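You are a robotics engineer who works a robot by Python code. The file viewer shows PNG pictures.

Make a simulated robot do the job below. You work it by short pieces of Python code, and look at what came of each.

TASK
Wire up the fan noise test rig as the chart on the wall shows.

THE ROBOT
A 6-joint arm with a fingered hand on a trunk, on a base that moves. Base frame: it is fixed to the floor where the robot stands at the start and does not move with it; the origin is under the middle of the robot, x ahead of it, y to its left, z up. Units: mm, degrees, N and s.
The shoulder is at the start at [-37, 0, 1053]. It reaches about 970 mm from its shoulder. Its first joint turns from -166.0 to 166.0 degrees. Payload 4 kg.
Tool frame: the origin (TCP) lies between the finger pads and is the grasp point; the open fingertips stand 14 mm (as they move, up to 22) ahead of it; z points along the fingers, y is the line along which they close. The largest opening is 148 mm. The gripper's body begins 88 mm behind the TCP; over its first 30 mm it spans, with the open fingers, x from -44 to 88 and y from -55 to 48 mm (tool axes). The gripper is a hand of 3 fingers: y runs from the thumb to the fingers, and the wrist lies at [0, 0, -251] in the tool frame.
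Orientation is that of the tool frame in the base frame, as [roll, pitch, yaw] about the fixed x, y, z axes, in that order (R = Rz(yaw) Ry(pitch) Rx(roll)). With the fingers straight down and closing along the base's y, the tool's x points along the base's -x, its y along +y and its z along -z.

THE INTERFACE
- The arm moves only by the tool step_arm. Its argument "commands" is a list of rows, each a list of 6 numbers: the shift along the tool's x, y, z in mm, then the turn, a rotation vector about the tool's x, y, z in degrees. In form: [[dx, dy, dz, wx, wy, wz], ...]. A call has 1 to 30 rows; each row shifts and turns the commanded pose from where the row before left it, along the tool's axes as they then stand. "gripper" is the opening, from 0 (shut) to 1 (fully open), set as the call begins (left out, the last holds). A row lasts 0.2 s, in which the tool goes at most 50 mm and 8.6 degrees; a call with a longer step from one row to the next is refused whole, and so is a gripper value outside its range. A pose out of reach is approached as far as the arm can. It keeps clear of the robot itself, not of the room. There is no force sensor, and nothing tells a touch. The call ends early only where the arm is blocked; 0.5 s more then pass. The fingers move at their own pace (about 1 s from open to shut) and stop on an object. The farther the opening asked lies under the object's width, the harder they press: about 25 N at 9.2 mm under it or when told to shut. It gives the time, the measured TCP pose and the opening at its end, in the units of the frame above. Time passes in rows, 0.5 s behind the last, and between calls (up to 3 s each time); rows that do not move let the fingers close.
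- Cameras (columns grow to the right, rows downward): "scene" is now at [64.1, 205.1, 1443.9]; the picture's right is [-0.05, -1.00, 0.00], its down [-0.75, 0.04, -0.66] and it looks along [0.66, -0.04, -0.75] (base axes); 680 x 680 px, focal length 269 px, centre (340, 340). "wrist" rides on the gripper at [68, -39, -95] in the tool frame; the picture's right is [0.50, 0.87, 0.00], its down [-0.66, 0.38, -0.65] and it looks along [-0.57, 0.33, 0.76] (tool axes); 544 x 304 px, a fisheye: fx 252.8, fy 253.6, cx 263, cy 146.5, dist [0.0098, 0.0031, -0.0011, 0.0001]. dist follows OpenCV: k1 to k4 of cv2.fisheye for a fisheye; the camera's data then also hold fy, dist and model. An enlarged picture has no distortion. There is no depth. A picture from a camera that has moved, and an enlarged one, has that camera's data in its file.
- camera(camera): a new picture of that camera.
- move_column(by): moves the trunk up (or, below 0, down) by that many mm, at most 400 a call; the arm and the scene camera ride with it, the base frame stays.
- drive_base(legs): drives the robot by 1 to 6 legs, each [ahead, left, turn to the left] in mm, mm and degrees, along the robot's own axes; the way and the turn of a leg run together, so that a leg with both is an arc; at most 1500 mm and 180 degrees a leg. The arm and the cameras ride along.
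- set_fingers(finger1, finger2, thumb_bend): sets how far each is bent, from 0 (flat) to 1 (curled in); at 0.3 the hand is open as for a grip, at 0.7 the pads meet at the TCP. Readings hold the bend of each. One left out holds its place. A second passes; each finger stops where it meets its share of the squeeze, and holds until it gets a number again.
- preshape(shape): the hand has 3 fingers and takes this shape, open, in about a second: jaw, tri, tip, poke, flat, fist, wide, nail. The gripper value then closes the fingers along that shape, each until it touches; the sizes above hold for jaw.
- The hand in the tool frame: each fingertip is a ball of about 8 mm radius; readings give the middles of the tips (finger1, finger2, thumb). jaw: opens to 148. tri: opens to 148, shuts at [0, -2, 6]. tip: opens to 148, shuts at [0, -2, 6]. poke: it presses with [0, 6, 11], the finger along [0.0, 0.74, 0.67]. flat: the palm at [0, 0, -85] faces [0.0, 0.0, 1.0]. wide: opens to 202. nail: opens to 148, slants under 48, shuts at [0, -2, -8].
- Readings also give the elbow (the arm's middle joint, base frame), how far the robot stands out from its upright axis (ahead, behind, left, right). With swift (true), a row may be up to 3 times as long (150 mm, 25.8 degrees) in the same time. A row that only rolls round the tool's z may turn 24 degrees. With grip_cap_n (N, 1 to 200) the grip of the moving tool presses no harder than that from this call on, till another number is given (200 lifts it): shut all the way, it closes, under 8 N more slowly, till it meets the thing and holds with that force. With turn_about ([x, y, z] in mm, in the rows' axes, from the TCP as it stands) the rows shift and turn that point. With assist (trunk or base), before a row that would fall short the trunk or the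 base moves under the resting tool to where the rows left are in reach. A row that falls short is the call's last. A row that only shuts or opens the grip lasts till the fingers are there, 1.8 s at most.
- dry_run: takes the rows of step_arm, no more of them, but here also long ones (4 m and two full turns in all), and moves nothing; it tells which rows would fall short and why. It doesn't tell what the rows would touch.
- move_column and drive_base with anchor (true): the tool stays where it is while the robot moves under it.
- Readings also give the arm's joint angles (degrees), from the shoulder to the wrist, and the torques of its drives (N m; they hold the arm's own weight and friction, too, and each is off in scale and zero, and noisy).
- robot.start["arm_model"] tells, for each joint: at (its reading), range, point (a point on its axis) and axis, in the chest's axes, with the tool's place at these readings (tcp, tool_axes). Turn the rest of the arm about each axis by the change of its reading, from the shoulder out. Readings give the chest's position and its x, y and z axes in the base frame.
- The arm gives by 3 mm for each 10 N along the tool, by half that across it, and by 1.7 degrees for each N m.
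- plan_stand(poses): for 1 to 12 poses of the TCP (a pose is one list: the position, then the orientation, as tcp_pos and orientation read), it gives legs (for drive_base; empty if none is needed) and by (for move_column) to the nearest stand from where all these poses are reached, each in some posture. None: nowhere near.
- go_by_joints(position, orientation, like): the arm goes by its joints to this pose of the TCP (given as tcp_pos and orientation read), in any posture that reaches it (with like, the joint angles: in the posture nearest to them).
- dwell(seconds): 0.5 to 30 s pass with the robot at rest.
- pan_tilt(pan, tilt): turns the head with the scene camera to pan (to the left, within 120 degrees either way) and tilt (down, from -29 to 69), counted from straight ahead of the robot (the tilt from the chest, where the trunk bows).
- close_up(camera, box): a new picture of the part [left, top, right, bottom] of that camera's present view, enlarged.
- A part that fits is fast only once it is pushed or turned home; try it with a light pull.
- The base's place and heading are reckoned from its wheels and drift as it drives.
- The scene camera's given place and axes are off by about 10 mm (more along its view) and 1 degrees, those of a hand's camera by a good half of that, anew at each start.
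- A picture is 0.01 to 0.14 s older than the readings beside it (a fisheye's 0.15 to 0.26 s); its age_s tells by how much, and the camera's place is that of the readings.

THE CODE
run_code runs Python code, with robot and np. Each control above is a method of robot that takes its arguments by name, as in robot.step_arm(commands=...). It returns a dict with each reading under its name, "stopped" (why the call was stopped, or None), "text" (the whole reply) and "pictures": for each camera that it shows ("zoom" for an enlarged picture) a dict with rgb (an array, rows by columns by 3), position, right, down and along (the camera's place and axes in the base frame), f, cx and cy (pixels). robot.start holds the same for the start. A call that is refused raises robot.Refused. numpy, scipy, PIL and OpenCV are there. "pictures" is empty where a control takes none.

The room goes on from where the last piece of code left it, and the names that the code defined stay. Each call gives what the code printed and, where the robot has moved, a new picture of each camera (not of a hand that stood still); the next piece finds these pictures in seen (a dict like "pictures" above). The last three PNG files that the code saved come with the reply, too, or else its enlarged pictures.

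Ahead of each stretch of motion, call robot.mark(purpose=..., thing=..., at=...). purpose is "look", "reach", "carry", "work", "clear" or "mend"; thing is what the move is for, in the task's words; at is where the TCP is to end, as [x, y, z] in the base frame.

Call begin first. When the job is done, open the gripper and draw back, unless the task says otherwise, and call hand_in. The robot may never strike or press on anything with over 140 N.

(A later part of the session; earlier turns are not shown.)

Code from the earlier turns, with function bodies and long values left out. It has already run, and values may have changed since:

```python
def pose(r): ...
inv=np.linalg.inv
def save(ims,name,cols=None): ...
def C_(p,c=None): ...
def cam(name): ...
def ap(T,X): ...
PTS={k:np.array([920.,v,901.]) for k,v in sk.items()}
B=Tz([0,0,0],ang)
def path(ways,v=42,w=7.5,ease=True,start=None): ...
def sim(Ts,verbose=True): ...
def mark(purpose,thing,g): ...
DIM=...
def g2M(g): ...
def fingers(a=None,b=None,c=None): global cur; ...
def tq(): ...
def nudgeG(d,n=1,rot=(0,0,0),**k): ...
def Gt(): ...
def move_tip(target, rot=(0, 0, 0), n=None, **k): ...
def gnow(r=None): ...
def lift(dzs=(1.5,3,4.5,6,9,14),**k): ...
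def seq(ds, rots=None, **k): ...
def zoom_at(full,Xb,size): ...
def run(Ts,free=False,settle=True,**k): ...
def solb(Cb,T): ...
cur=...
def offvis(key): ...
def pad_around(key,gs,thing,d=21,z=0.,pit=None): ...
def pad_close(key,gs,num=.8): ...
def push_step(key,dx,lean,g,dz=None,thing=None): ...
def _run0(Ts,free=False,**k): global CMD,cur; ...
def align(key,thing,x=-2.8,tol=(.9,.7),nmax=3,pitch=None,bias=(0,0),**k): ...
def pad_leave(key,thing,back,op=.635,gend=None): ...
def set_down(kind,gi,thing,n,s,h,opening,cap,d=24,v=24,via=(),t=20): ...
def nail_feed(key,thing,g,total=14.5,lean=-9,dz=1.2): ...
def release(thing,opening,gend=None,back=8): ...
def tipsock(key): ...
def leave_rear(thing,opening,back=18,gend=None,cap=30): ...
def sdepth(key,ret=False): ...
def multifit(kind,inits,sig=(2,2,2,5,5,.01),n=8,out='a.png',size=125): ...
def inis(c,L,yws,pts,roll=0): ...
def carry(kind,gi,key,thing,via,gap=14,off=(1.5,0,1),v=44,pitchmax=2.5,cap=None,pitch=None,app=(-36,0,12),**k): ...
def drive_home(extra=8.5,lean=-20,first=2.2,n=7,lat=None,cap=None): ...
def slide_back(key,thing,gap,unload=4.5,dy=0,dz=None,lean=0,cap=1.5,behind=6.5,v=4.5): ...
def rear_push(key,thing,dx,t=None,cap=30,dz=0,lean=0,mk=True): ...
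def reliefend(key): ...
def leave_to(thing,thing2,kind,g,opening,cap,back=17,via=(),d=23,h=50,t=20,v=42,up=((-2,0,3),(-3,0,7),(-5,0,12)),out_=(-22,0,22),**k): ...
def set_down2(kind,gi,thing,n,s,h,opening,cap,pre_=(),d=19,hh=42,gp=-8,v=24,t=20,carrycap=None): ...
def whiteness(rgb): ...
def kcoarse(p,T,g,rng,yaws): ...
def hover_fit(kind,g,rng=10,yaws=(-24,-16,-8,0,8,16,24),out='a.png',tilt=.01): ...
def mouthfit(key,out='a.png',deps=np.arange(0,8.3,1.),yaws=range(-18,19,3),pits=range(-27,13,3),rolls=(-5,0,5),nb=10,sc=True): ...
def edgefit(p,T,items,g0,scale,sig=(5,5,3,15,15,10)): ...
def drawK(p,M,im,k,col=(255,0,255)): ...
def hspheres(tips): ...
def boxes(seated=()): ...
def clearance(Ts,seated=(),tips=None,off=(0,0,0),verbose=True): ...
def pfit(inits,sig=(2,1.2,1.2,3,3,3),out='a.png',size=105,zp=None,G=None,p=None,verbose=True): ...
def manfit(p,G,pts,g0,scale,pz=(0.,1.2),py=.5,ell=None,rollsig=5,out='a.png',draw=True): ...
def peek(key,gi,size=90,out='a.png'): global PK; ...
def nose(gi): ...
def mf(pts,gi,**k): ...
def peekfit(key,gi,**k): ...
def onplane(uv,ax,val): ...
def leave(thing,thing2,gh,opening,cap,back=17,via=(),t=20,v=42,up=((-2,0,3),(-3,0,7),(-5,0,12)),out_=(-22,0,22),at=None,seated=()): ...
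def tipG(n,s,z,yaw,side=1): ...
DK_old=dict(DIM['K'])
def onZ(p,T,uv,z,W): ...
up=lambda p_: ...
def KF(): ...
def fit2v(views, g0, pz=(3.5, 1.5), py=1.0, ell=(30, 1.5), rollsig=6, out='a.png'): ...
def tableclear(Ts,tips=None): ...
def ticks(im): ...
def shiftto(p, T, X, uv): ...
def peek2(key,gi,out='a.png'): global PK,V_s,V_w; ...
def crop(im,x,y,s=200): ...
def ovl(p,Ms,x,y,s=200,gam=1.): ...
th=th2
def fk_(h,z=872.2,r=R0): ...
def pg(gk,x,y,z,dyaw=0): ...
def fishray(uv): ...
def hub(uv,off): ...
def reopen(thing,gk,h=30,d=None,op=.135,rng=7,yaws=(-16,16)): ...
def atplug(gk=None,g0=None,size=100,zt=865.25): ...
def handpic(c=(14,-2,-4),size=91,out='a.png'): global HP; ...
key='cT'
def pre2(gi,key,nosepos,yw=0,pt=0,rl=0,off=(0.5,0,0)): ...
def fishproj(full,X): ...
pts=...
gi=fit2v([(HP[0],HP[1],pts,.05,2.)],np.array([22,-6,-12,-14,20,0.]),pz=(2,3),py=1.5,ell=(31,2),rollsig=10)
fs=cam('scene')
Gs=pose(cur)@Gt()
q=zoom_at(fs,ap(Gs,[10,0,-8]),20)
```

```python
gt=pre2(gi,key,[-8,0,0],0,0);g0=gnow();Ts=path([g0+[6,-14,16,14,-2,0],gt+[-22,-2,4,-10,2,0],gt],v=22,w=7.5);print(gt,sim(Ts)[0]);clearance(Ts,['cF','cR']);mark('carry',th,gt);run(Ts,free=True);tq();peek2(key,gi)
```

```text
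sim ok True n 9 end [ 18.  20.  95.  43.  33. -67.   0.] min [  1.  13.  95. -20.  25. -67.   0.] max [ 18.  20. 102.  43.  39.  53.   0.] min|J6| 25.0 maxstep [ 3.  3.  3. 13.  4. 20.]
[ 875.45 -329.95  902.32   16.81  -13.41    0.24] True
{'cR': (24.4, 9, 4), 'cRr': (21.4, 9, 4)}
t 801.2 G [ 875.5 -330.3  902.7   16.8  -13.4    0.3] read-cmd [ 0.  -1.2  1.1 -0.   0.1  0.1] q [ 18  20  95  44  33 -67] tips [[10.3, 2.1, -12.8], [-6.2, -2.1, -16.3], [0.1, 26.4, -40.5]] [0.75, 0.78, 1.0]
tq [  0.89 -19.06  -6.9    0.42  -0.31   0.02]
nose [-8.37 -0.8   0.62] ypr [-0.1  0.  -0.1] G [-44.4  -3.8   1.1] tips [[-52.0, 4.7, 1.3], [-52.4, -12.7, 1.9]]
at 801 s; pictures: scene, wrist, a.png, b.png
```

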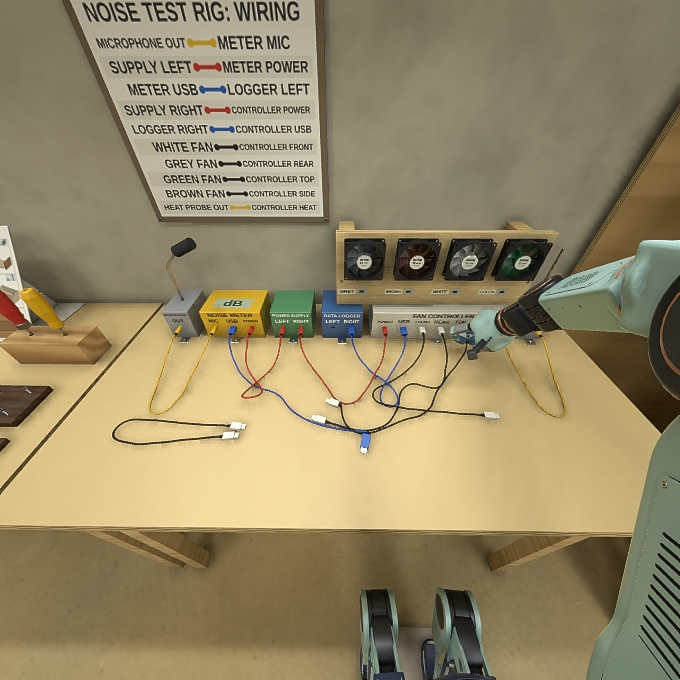

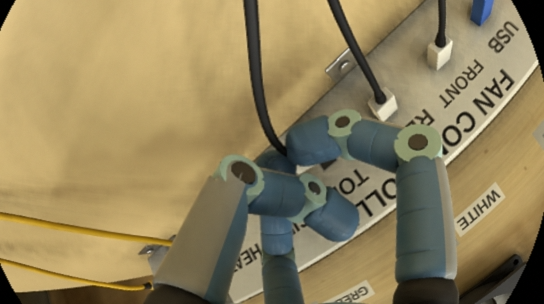

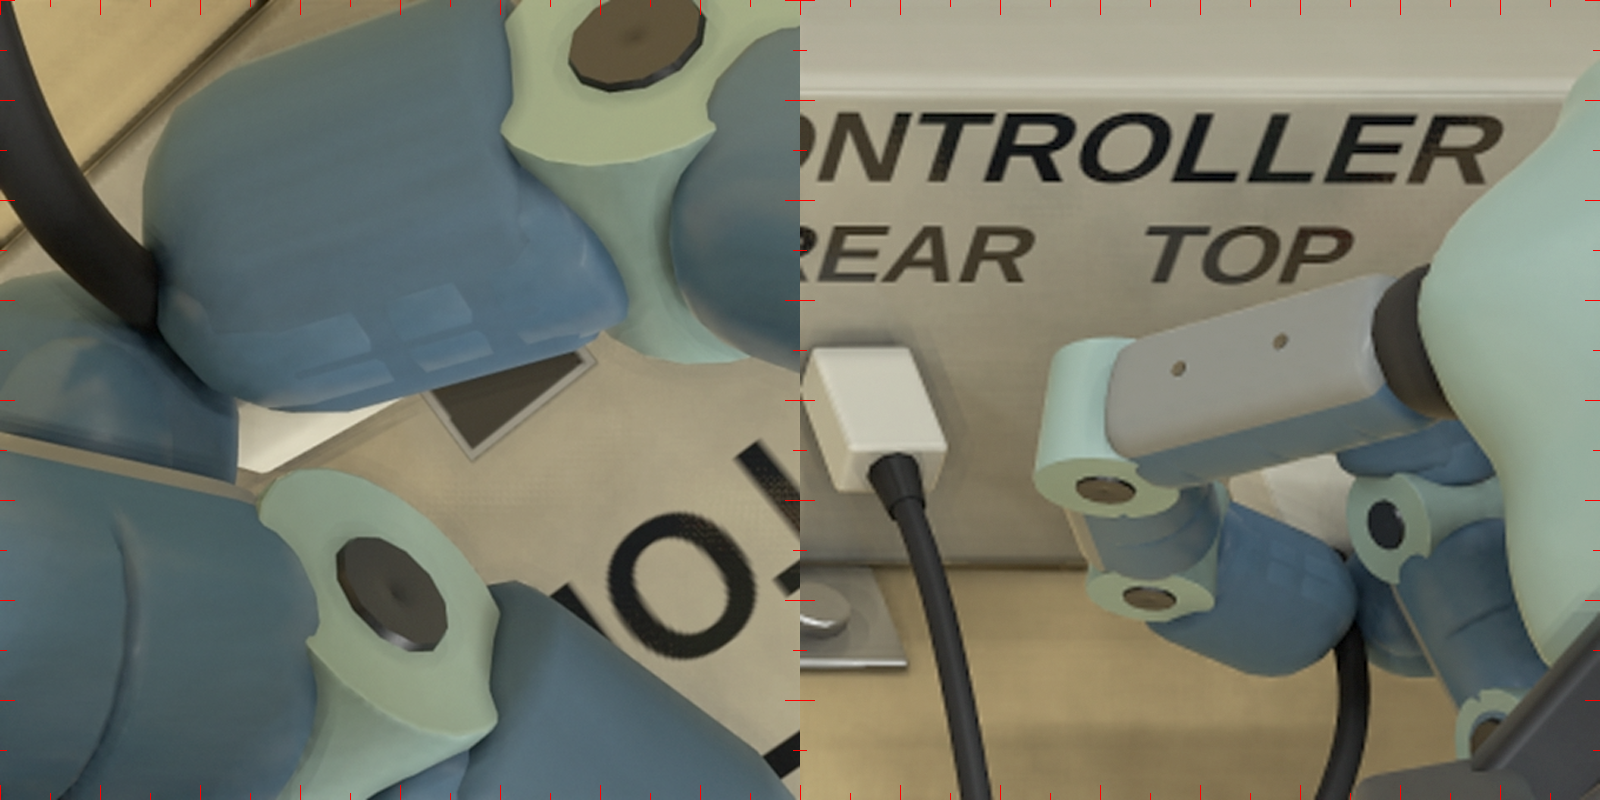

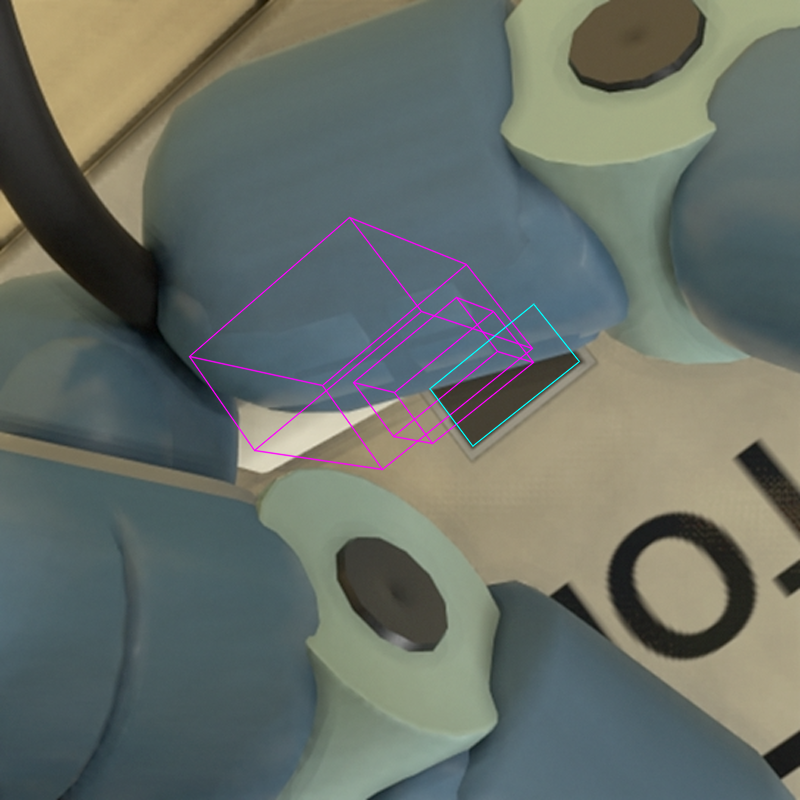

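```python
p=PK['p'];q=PK['q'];save([ticks(crop(up(p),300,420,240)),ticks(crop(up(q),500,500,200))],'b.png')
Ts_=shiftto(q,B,PTS[key],(407,368.5))
V1=(p,PK['G'],[('FR',(265,475)),('front',(390,406)),('front',(330,439)),('right',(240,468))],.05,2.)
for g0 in([18,-10,-8,-28,18,0],[18,-10,-8,-28,18,-15]):
    g=fit2v([V1],np.array(g0,float),pz=(1,2.5),py=1.,ell=(31,1.5),rollsig=15,out=None)
nose(g);save([drawK(p,PK['G']@g2M(g),up(p),800/544),drawK(q,Ts_@PK['GB']@g2M(g),up(q),800/680)],'a.png')
```

```text
shift [1.52 0.5 ]
g [ 20.2  -8.9  -7.6 -22.6  13.8   3.8] sd [1.1 0.9 0.7 1.9 2.5 1.3] nose sd [1.05 0.99 0.9 ] shift [ 0. -0.] res 0.6 [[-31.6, 8.3, 0.9], [-30.5, -8.7, 4.2]]
g [ 20.2  -8.9  -7.6 -22.6  13.8   3.8] sd [1.1 0.9 0.7 1.9 2.5 1.3] nose sd [1.05 0.99 0.9 ] shift [ 0. -0.] res 0.6 [[-31.6, 8.3, 0.9], [-30.5, -8.7, 4.2]]
nose [-13.28  -6.89  -1.9 ] ypr [-5.2  1.5  9. ] G [-44.4  -3.8   1.1] tips [[-52.0, 4.7, 1.3], [-52.4, -12.7, 1.9]]
at 801 s; pictures: b.png, a.png
```

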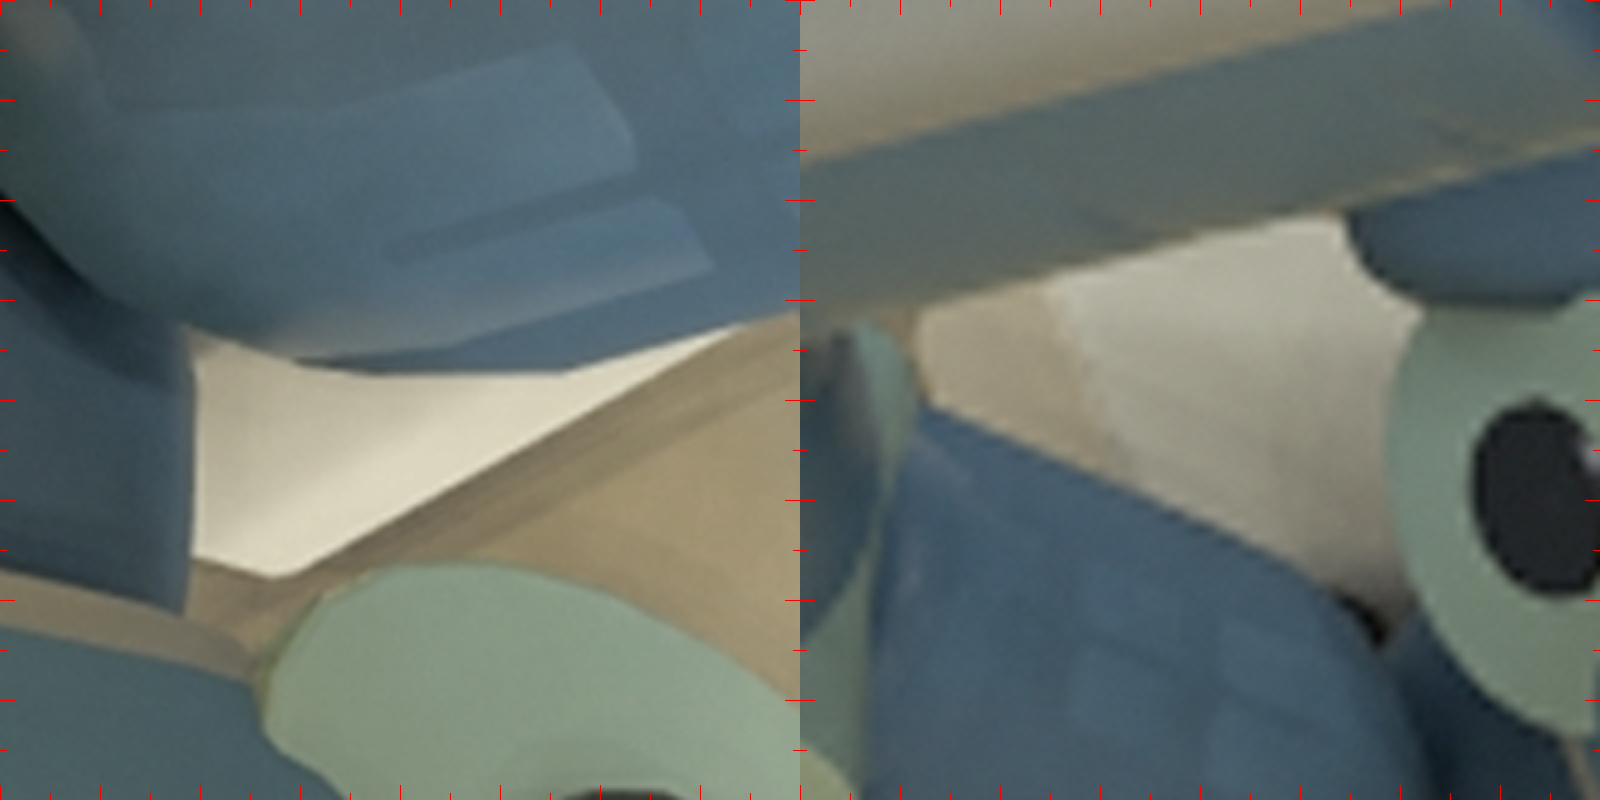

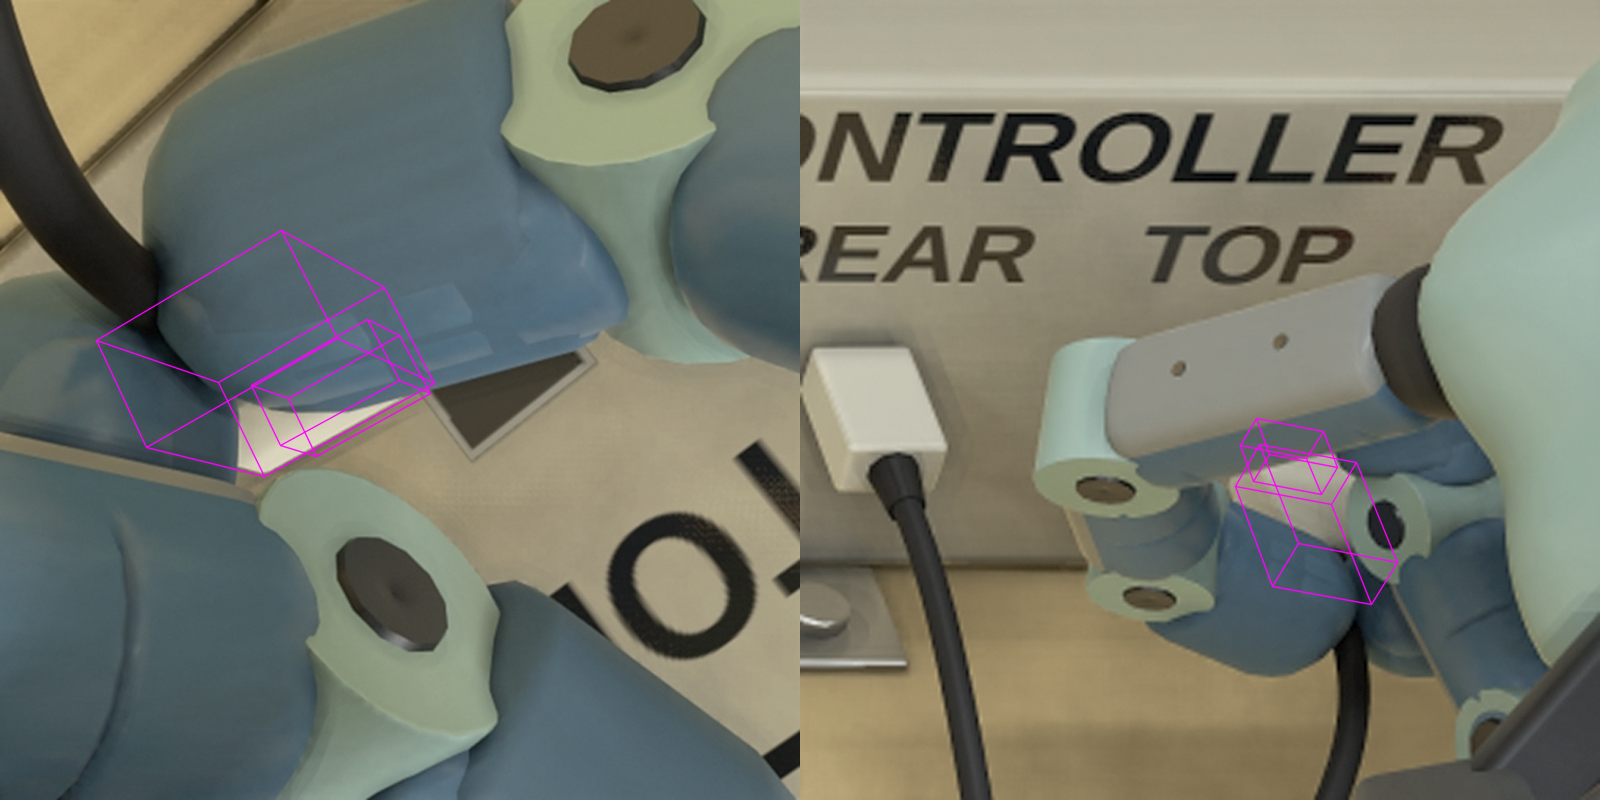

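```python
V2=(q,Ts_@PK['GB'],[('left',(462,473)),('left',(482,517)),('FLb',(428,484))],.4,2.)
g=fit2v([V1,V2],g,pz=(1,2.5),py=1.,ell=(31,2),rollsig=15,out='a.png');nose(g)
```

```text
g [ 20.9  -9.4  -8.1 -23.3  14.9   3.2] sd [0.8 0.6 0.5 1.5 2.1 1. ] nose sd [0.75 0.69 0.69] shift [-0.   0.  -0.9  0.1] res 2.2 [[-32.6, 8.0, 0.6], [-31.3, -9.0, 3.8]]
nose [-12.41  -7.18  -2.37] ypr [-5.8  2.7  8.5] G [-44.4  -3.8   1.1] tips [[-52.0, 4.7, 1.3], [-52.4, -12.7, 1.9]]
at 801 s; pictures: a.png
```

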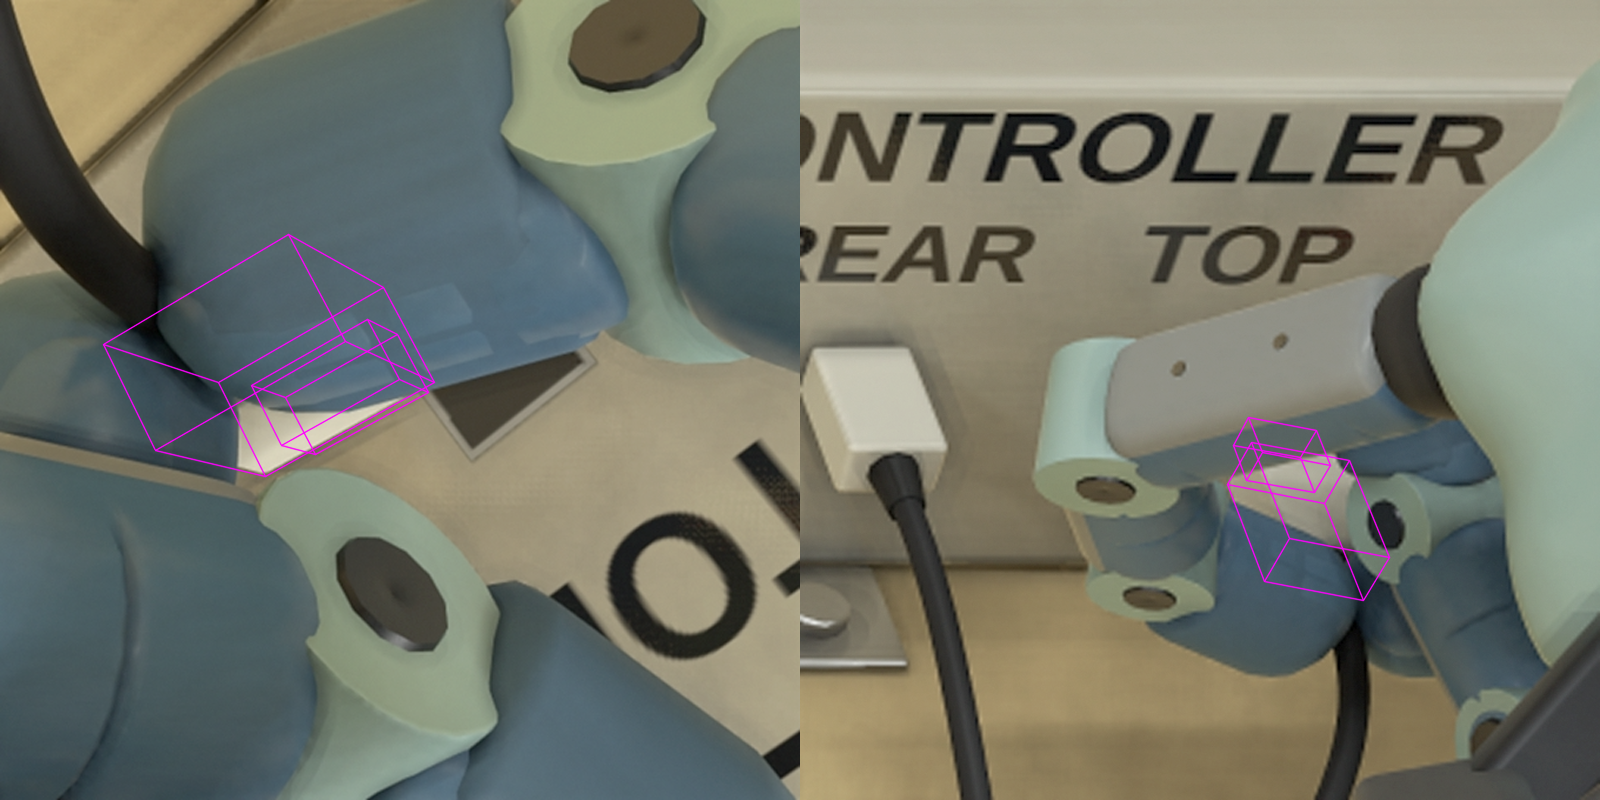

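```python
gi=g.copy();mark('carry',th,gnow()+[9,4,2,0,0,0]);move_tip([-3.2,0,0],(-8,-2,4),n=3,grip_cap_n=16);tq();peek2(key,gi)
```

```text
move [8.94 5.32 0.9 ]
t 802.3 G [ 884.4 -325.   903.6   22.7  -12.6   -8.1] read-cmd [-0.9  0.2  0.5 -0.  -0.1 -0.1] q [ 16  20  95  37  27 -67] tips [[10.5, 0.6, -13.5], [-5.2, -4.1, -16.4], [0.0, 26.9, -41.5]] [0.75, 0.79, 1.0]
tq [  0.89 -19.14  -6.88   0.26  -0.39   0.08]
nose [-1.85  0.17  0.85] ypr [-2.1 -0.1  0.9] G [-34.1   1.8   2.7] tips [[-43.8, 9.2, 1.3], [-43.5, -7.3, 3.3]]
at 802 s; pictures: scene, wrist, a.png, b.png
```

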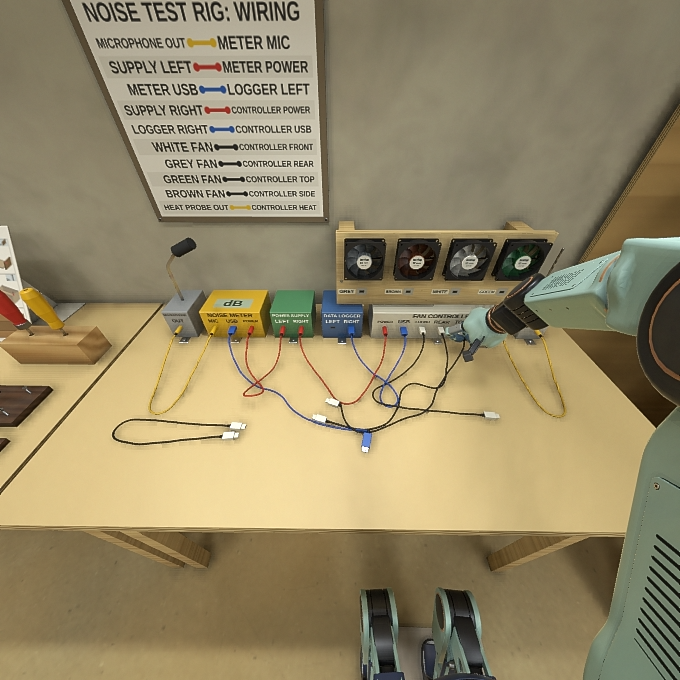

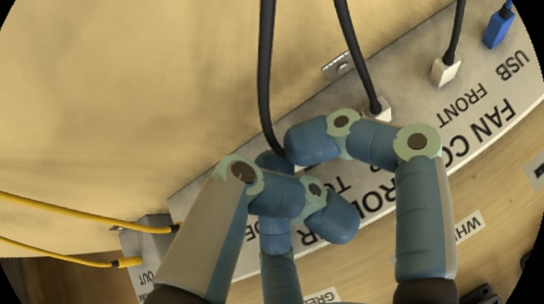

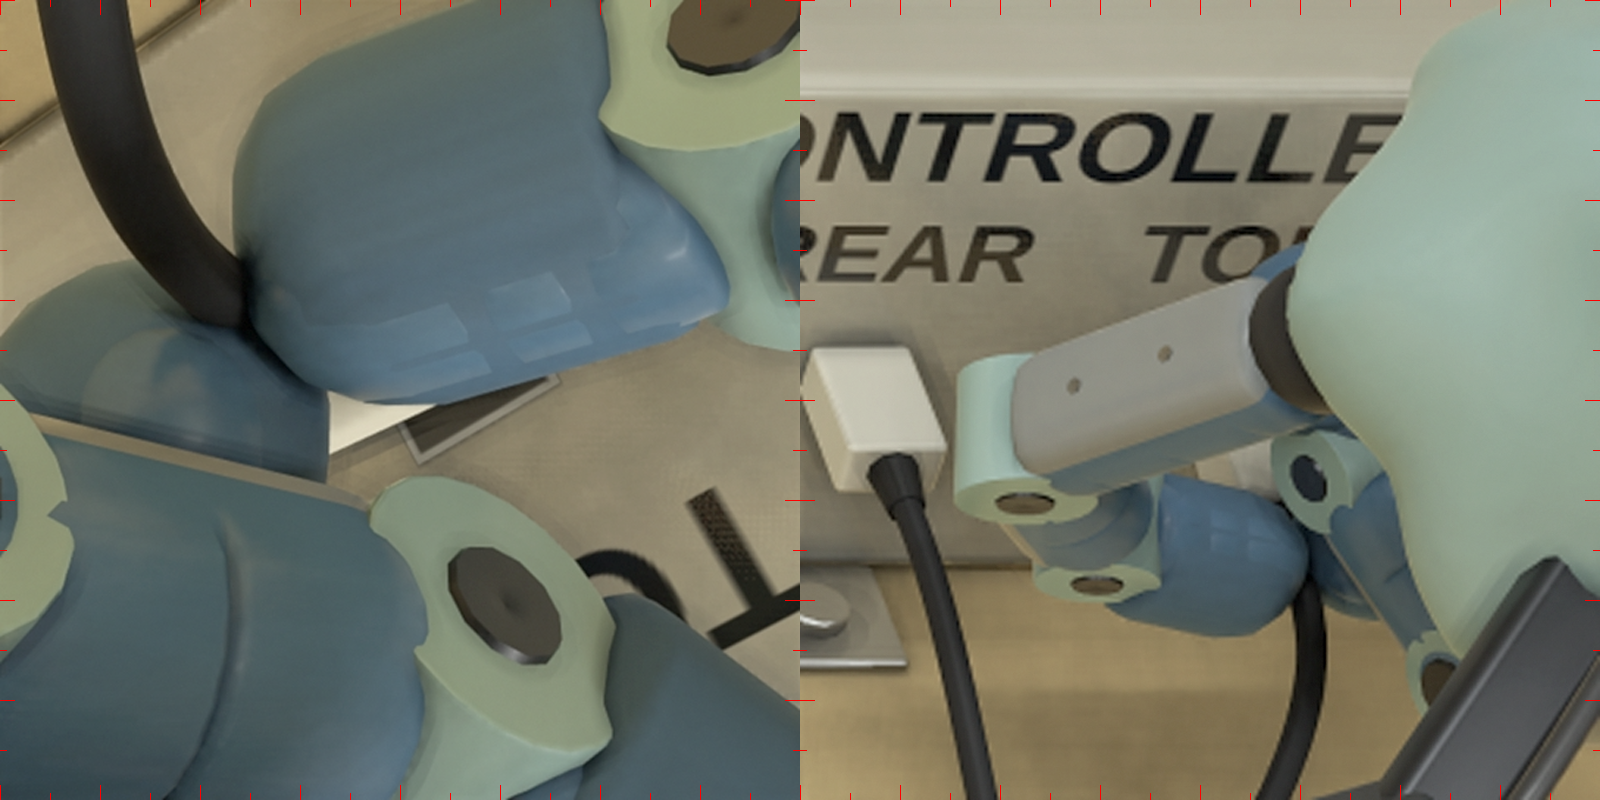

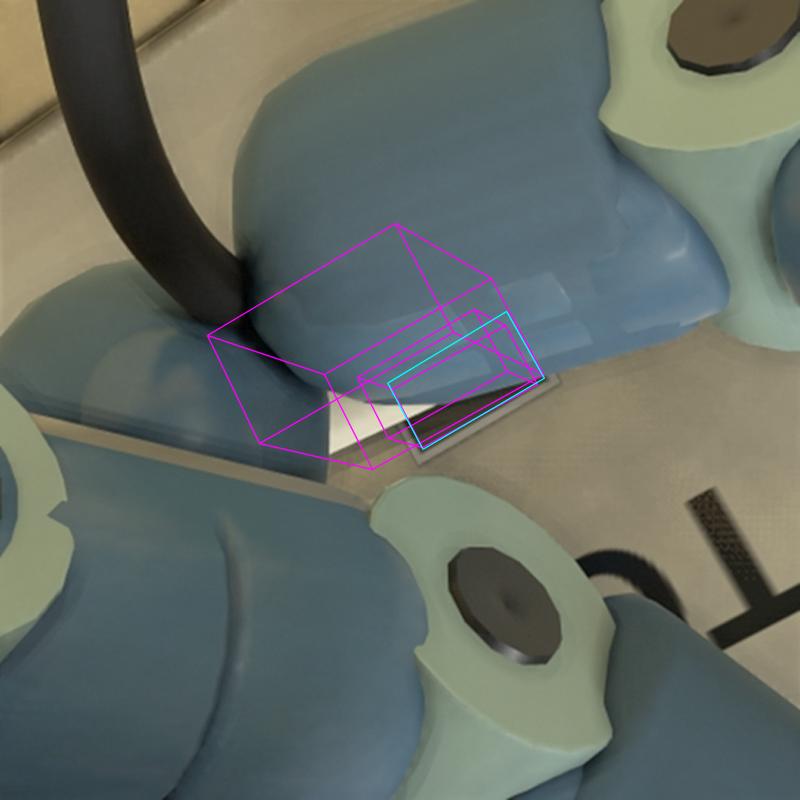

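```python
p=PK['p'];q=PK['q'];save([ticks(crop(up(p),400,420,200)),ticks(crop(up(q),450,480,160))],'b.png')
```

```text
at 802 s; pictures: b.png
```

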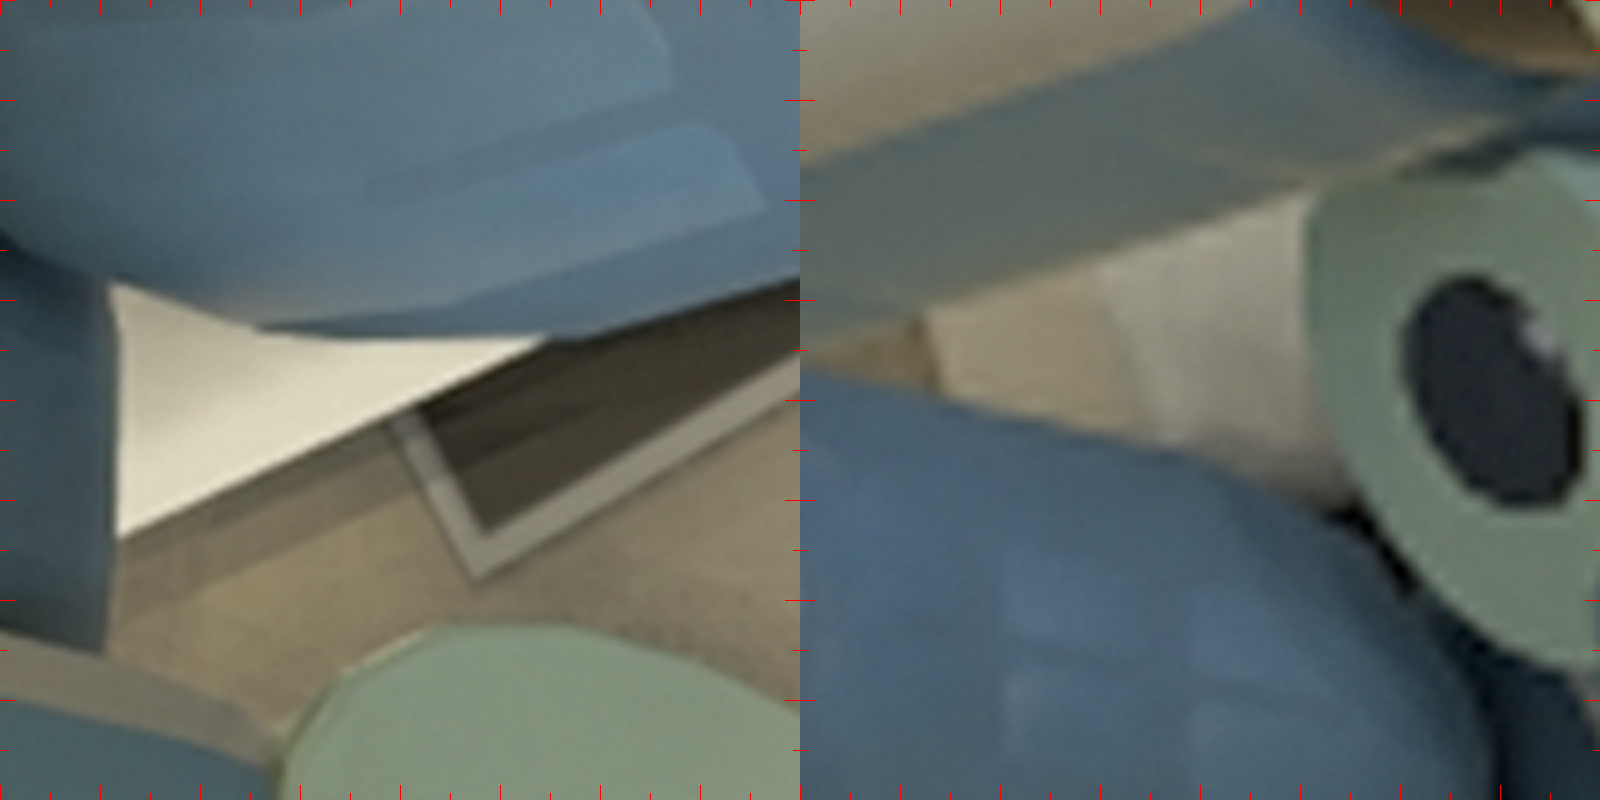

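```python
_KF0=KF
def KF():
    F=_KF0();D=DIM['K'];L,w,h=D['L'],D['W']/2-.1,D['H']/2-.1
    F.update(leftb=([-L,w-.1,-h+.1],[0,w-.1,-h+.1]),rightb=([-L,-w,-h],[0,-w,-h]),rtop=([-L,0,3.5],None));return F
Ts_=shiftto(q,B,PTS[key],(407,368.5))
V1=(p,PK['G'],[('front',(329,455)),('front',(436,405))],.05,2.)
V2=(q,Ts_@PK['GB'],[('left',(428,453)),('left',(440,486)),('leftb',(395,463.6)),('leftb',(399,478)),('rear',(478,502))],.4,2.)
g=fit2v([V1,V2],gi,pz=(2,1.5),py=.8,ell=(31.8,1),rollsig=15,out='a.png');nose(g)
```

```text
shift [1.57 0.49]
g [ 17.9 -10.   -8.9 -25.1  16.4   6.9] sd [0.7 0.6 0.4 1.2 1.4 0.9] nose sd [0.73 0.66 0.37] shift [-0.  -0.   0.1  0. ] res 1.0 [[-32.2, 8.4, 0.3], [-30.9, -7.8, 3.8]]
nose [-4.17 -1.76 -0.68] ypr [-3.8  1.3  5.1] G [-34.1   1.8   2.7] tips [[-43.8, 9.2, 1.3], [-43.5, -7.3, 3.3]]
at 802 s; pictures: a.png
```

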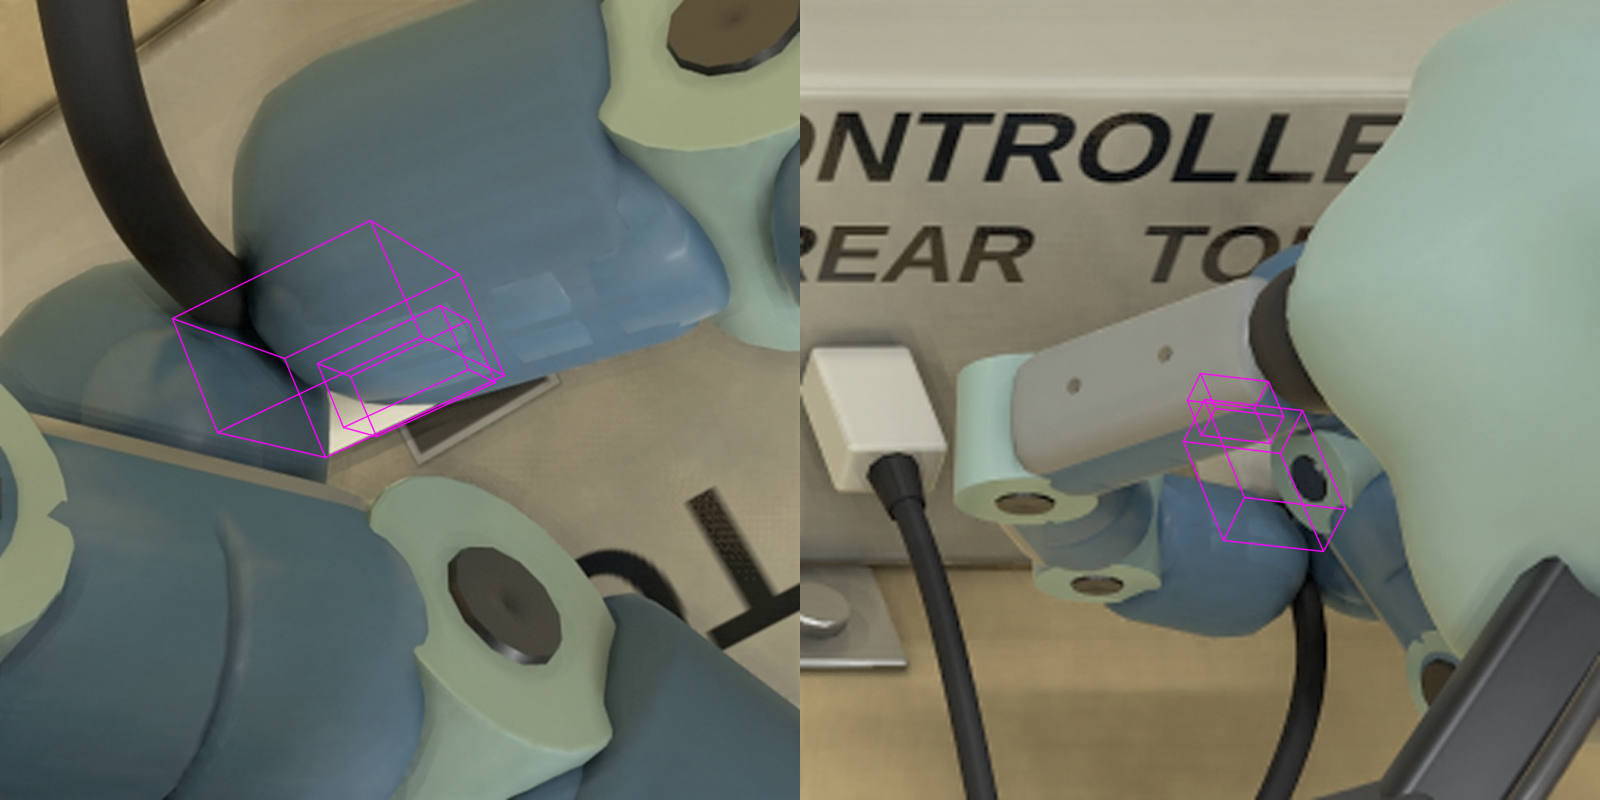

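```python
gi=g.copy();move_tip([-1.,.3,.2],(-5,-1,1.5),n=2);tq();peek2(key,gi);p=PK['p'];q=PK['q'];save([ticks(crop(up(p),400,420,200)),ticks(crop(up(q),430,460,160))],'b.png')
```

```text
move [3.03 1.54 0.07]
t 803.3 G [ 887.4 -323.5  903.7   25.3  -11.4  -13.2] read-cmd [ 0.3 -0.3 -1.5  0.2 -0.2  0. ] q [ 14  19  96  32  23 -66] tips [[10.5, 0.6, -13.5], [-5.2, -4.1, -16.4], [0.0, 26.9, -41.5]] [0.75, 0.79, 1.0]
tq [  0.59 -18.67  -7.23   0.14  -0.5    0.1 ]
nose [-1.    0.28 -0.49] ypr [-2.1  0.2  0.1] G [-31.1   3.1   2.2] tips [[-41.0, 10.1, -0.1], [-40.2, -6.1, 3.4]]
at 803 s; pictures: scene, wrist, a.png, b.png
```

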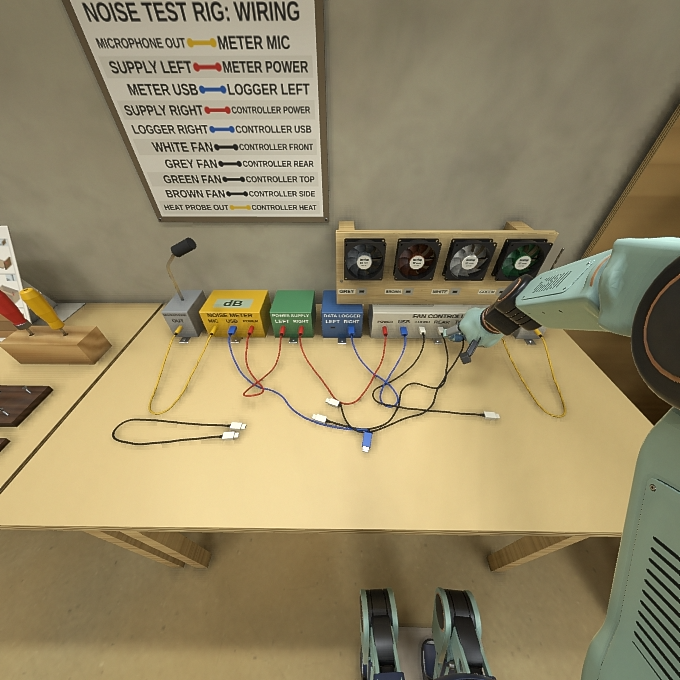

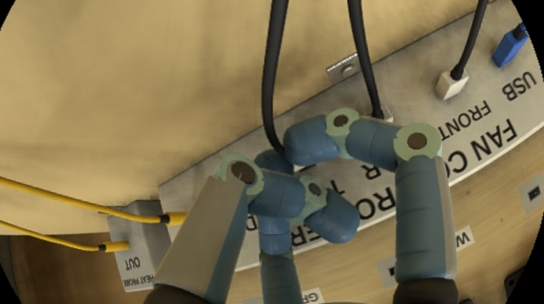

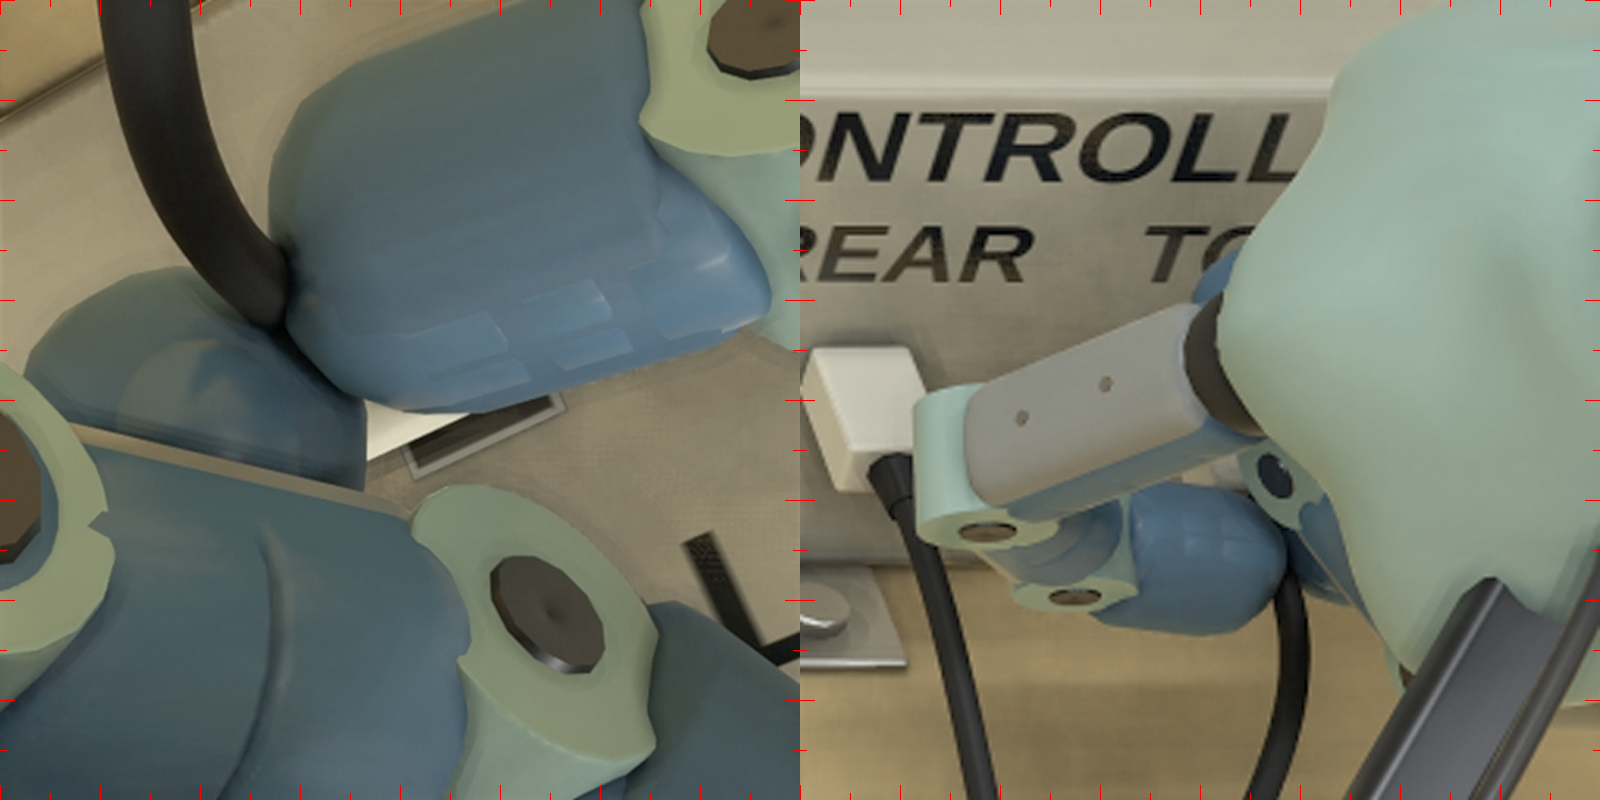

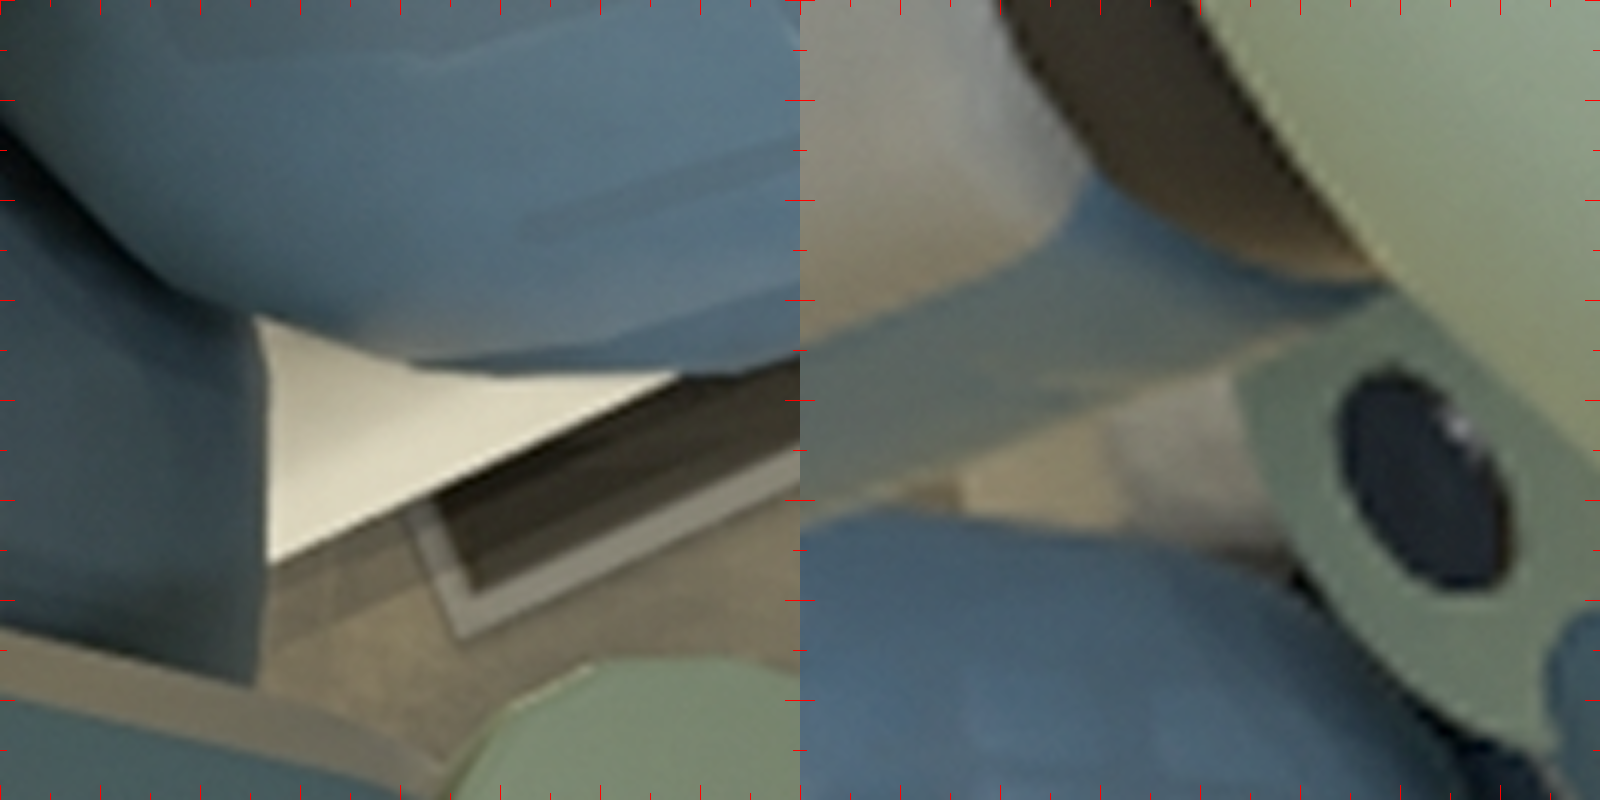

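```python
Ts_=shiftto(q,B,PTS[key],(407,368.5))
V1=(p,PK['G'],[('front',(367,461)),('front',(470,413.5))],.05,2.)
V2=(q,Ts_@PK['GB'],[('left',(411,466)),('left',(415,484)),('leftb',(382,479)),('rear',(435,489))],.4,2.)
g=fit2v([V1,V2],gi,pz=(2,1.5),py=.8,ell=(31.8,1),rollsig=15,out='a.png');nose(g);print(onplane((420,436.5),0,0),onplane((418,468),0,0),ap(inv(B@inv(PK['E'])),C_(p)['position'])-PTS[key]);nose(gi)
```

```text
shift [1.49 0.48]
g [ 18.3  -9.9  -9.5 -25.9  17.    6.6] sd [0.7 0.7 0.4 1.5 1.5 1. ] nose sd [0.76 0.8  0.36] shift [-0.  -0.  -0.1 -0. ] res 1.4 [[-32.8, 7.7, 0.5], [-31.3, -8.5, 4.1]]
nose [-0.51  0.34 -1.1 ] ypr [-2.9  0.7  0.1] G [-31.1   3.1   2.2] tips [[-41.0, 10.1, -0.1], [-40.2, -6.1, 3.4]]
[ 0.   -4.56  1.02] [ 0.   -5.64  3.09] [-151.64   36.29   31.9 ]
nose [-1.    0.28 -0.49] ypr [-2.1  0.2  0.1] G [-31.1   3.1   2.2] tips [[-41.0, 10.1, -0.1], [-40.2, -6.1, 3.4]]
at 803 s; pictures: a.png
```

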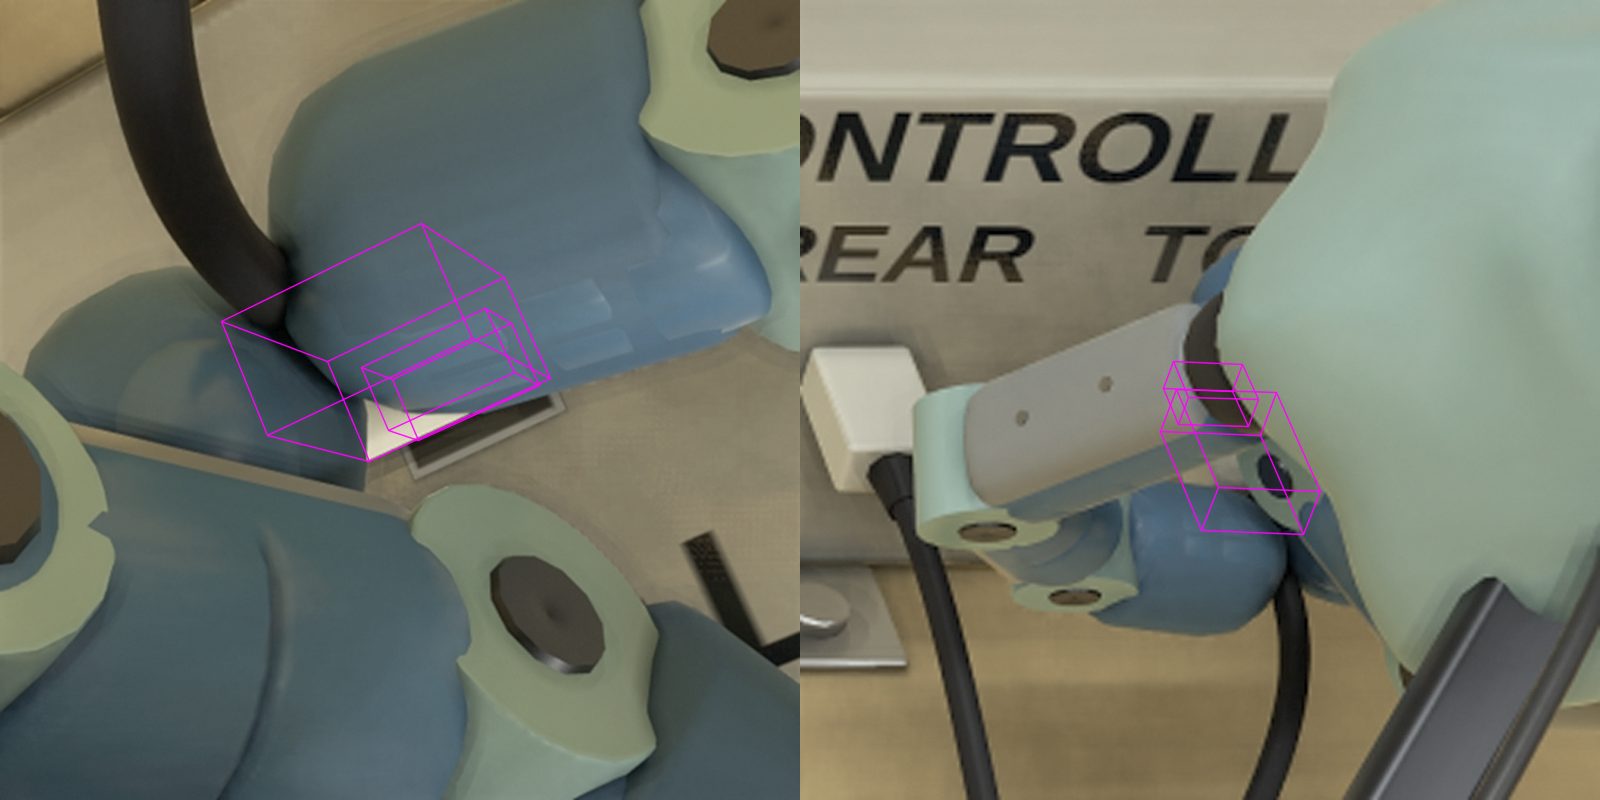

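```python
gi=g.copy();mark('work',th,gnow()+[16,0,1,0,0,0]);seq([[-.3,-.2,1.0],[.6,-.1,.3],[1.6,0,0],[1.6,0,0],[1.5,0,0]]);tq();peek2(key,gi);p=PK['p'];q=PK['q'];save([ticks(crop(up(p),400,420,200)),ticks(crop(up(q),430,440,160))],'b.png')
```

```text
t 804.8 G [ 892.4 -323.8  905.    25.3  -11.4  -13.2] read-cmd [-0.3  2.  -0.2  0.2 -0.1  0. ] q [ 14  20  95  31  23 -64] tips [[11.5, -0.9, -13.7], [-4.8, -6.2, -18.2], [-0.3, 27.3, -43.0]] [0.76, 0.8, 1.0]
tq [  1.01 -18.65  -8.54   0.31  -1.01   0.04]
nose [2.35 1.26 0.77] ypr [-2.9  0.7  0.1] G [-28.2   4.1   4.1] tips [[-39.7, 11.3, 1.0], [-40.0, -5.8, 5.6]]
at 805 s; pictures: scene, wrist, a.png, b.png
```

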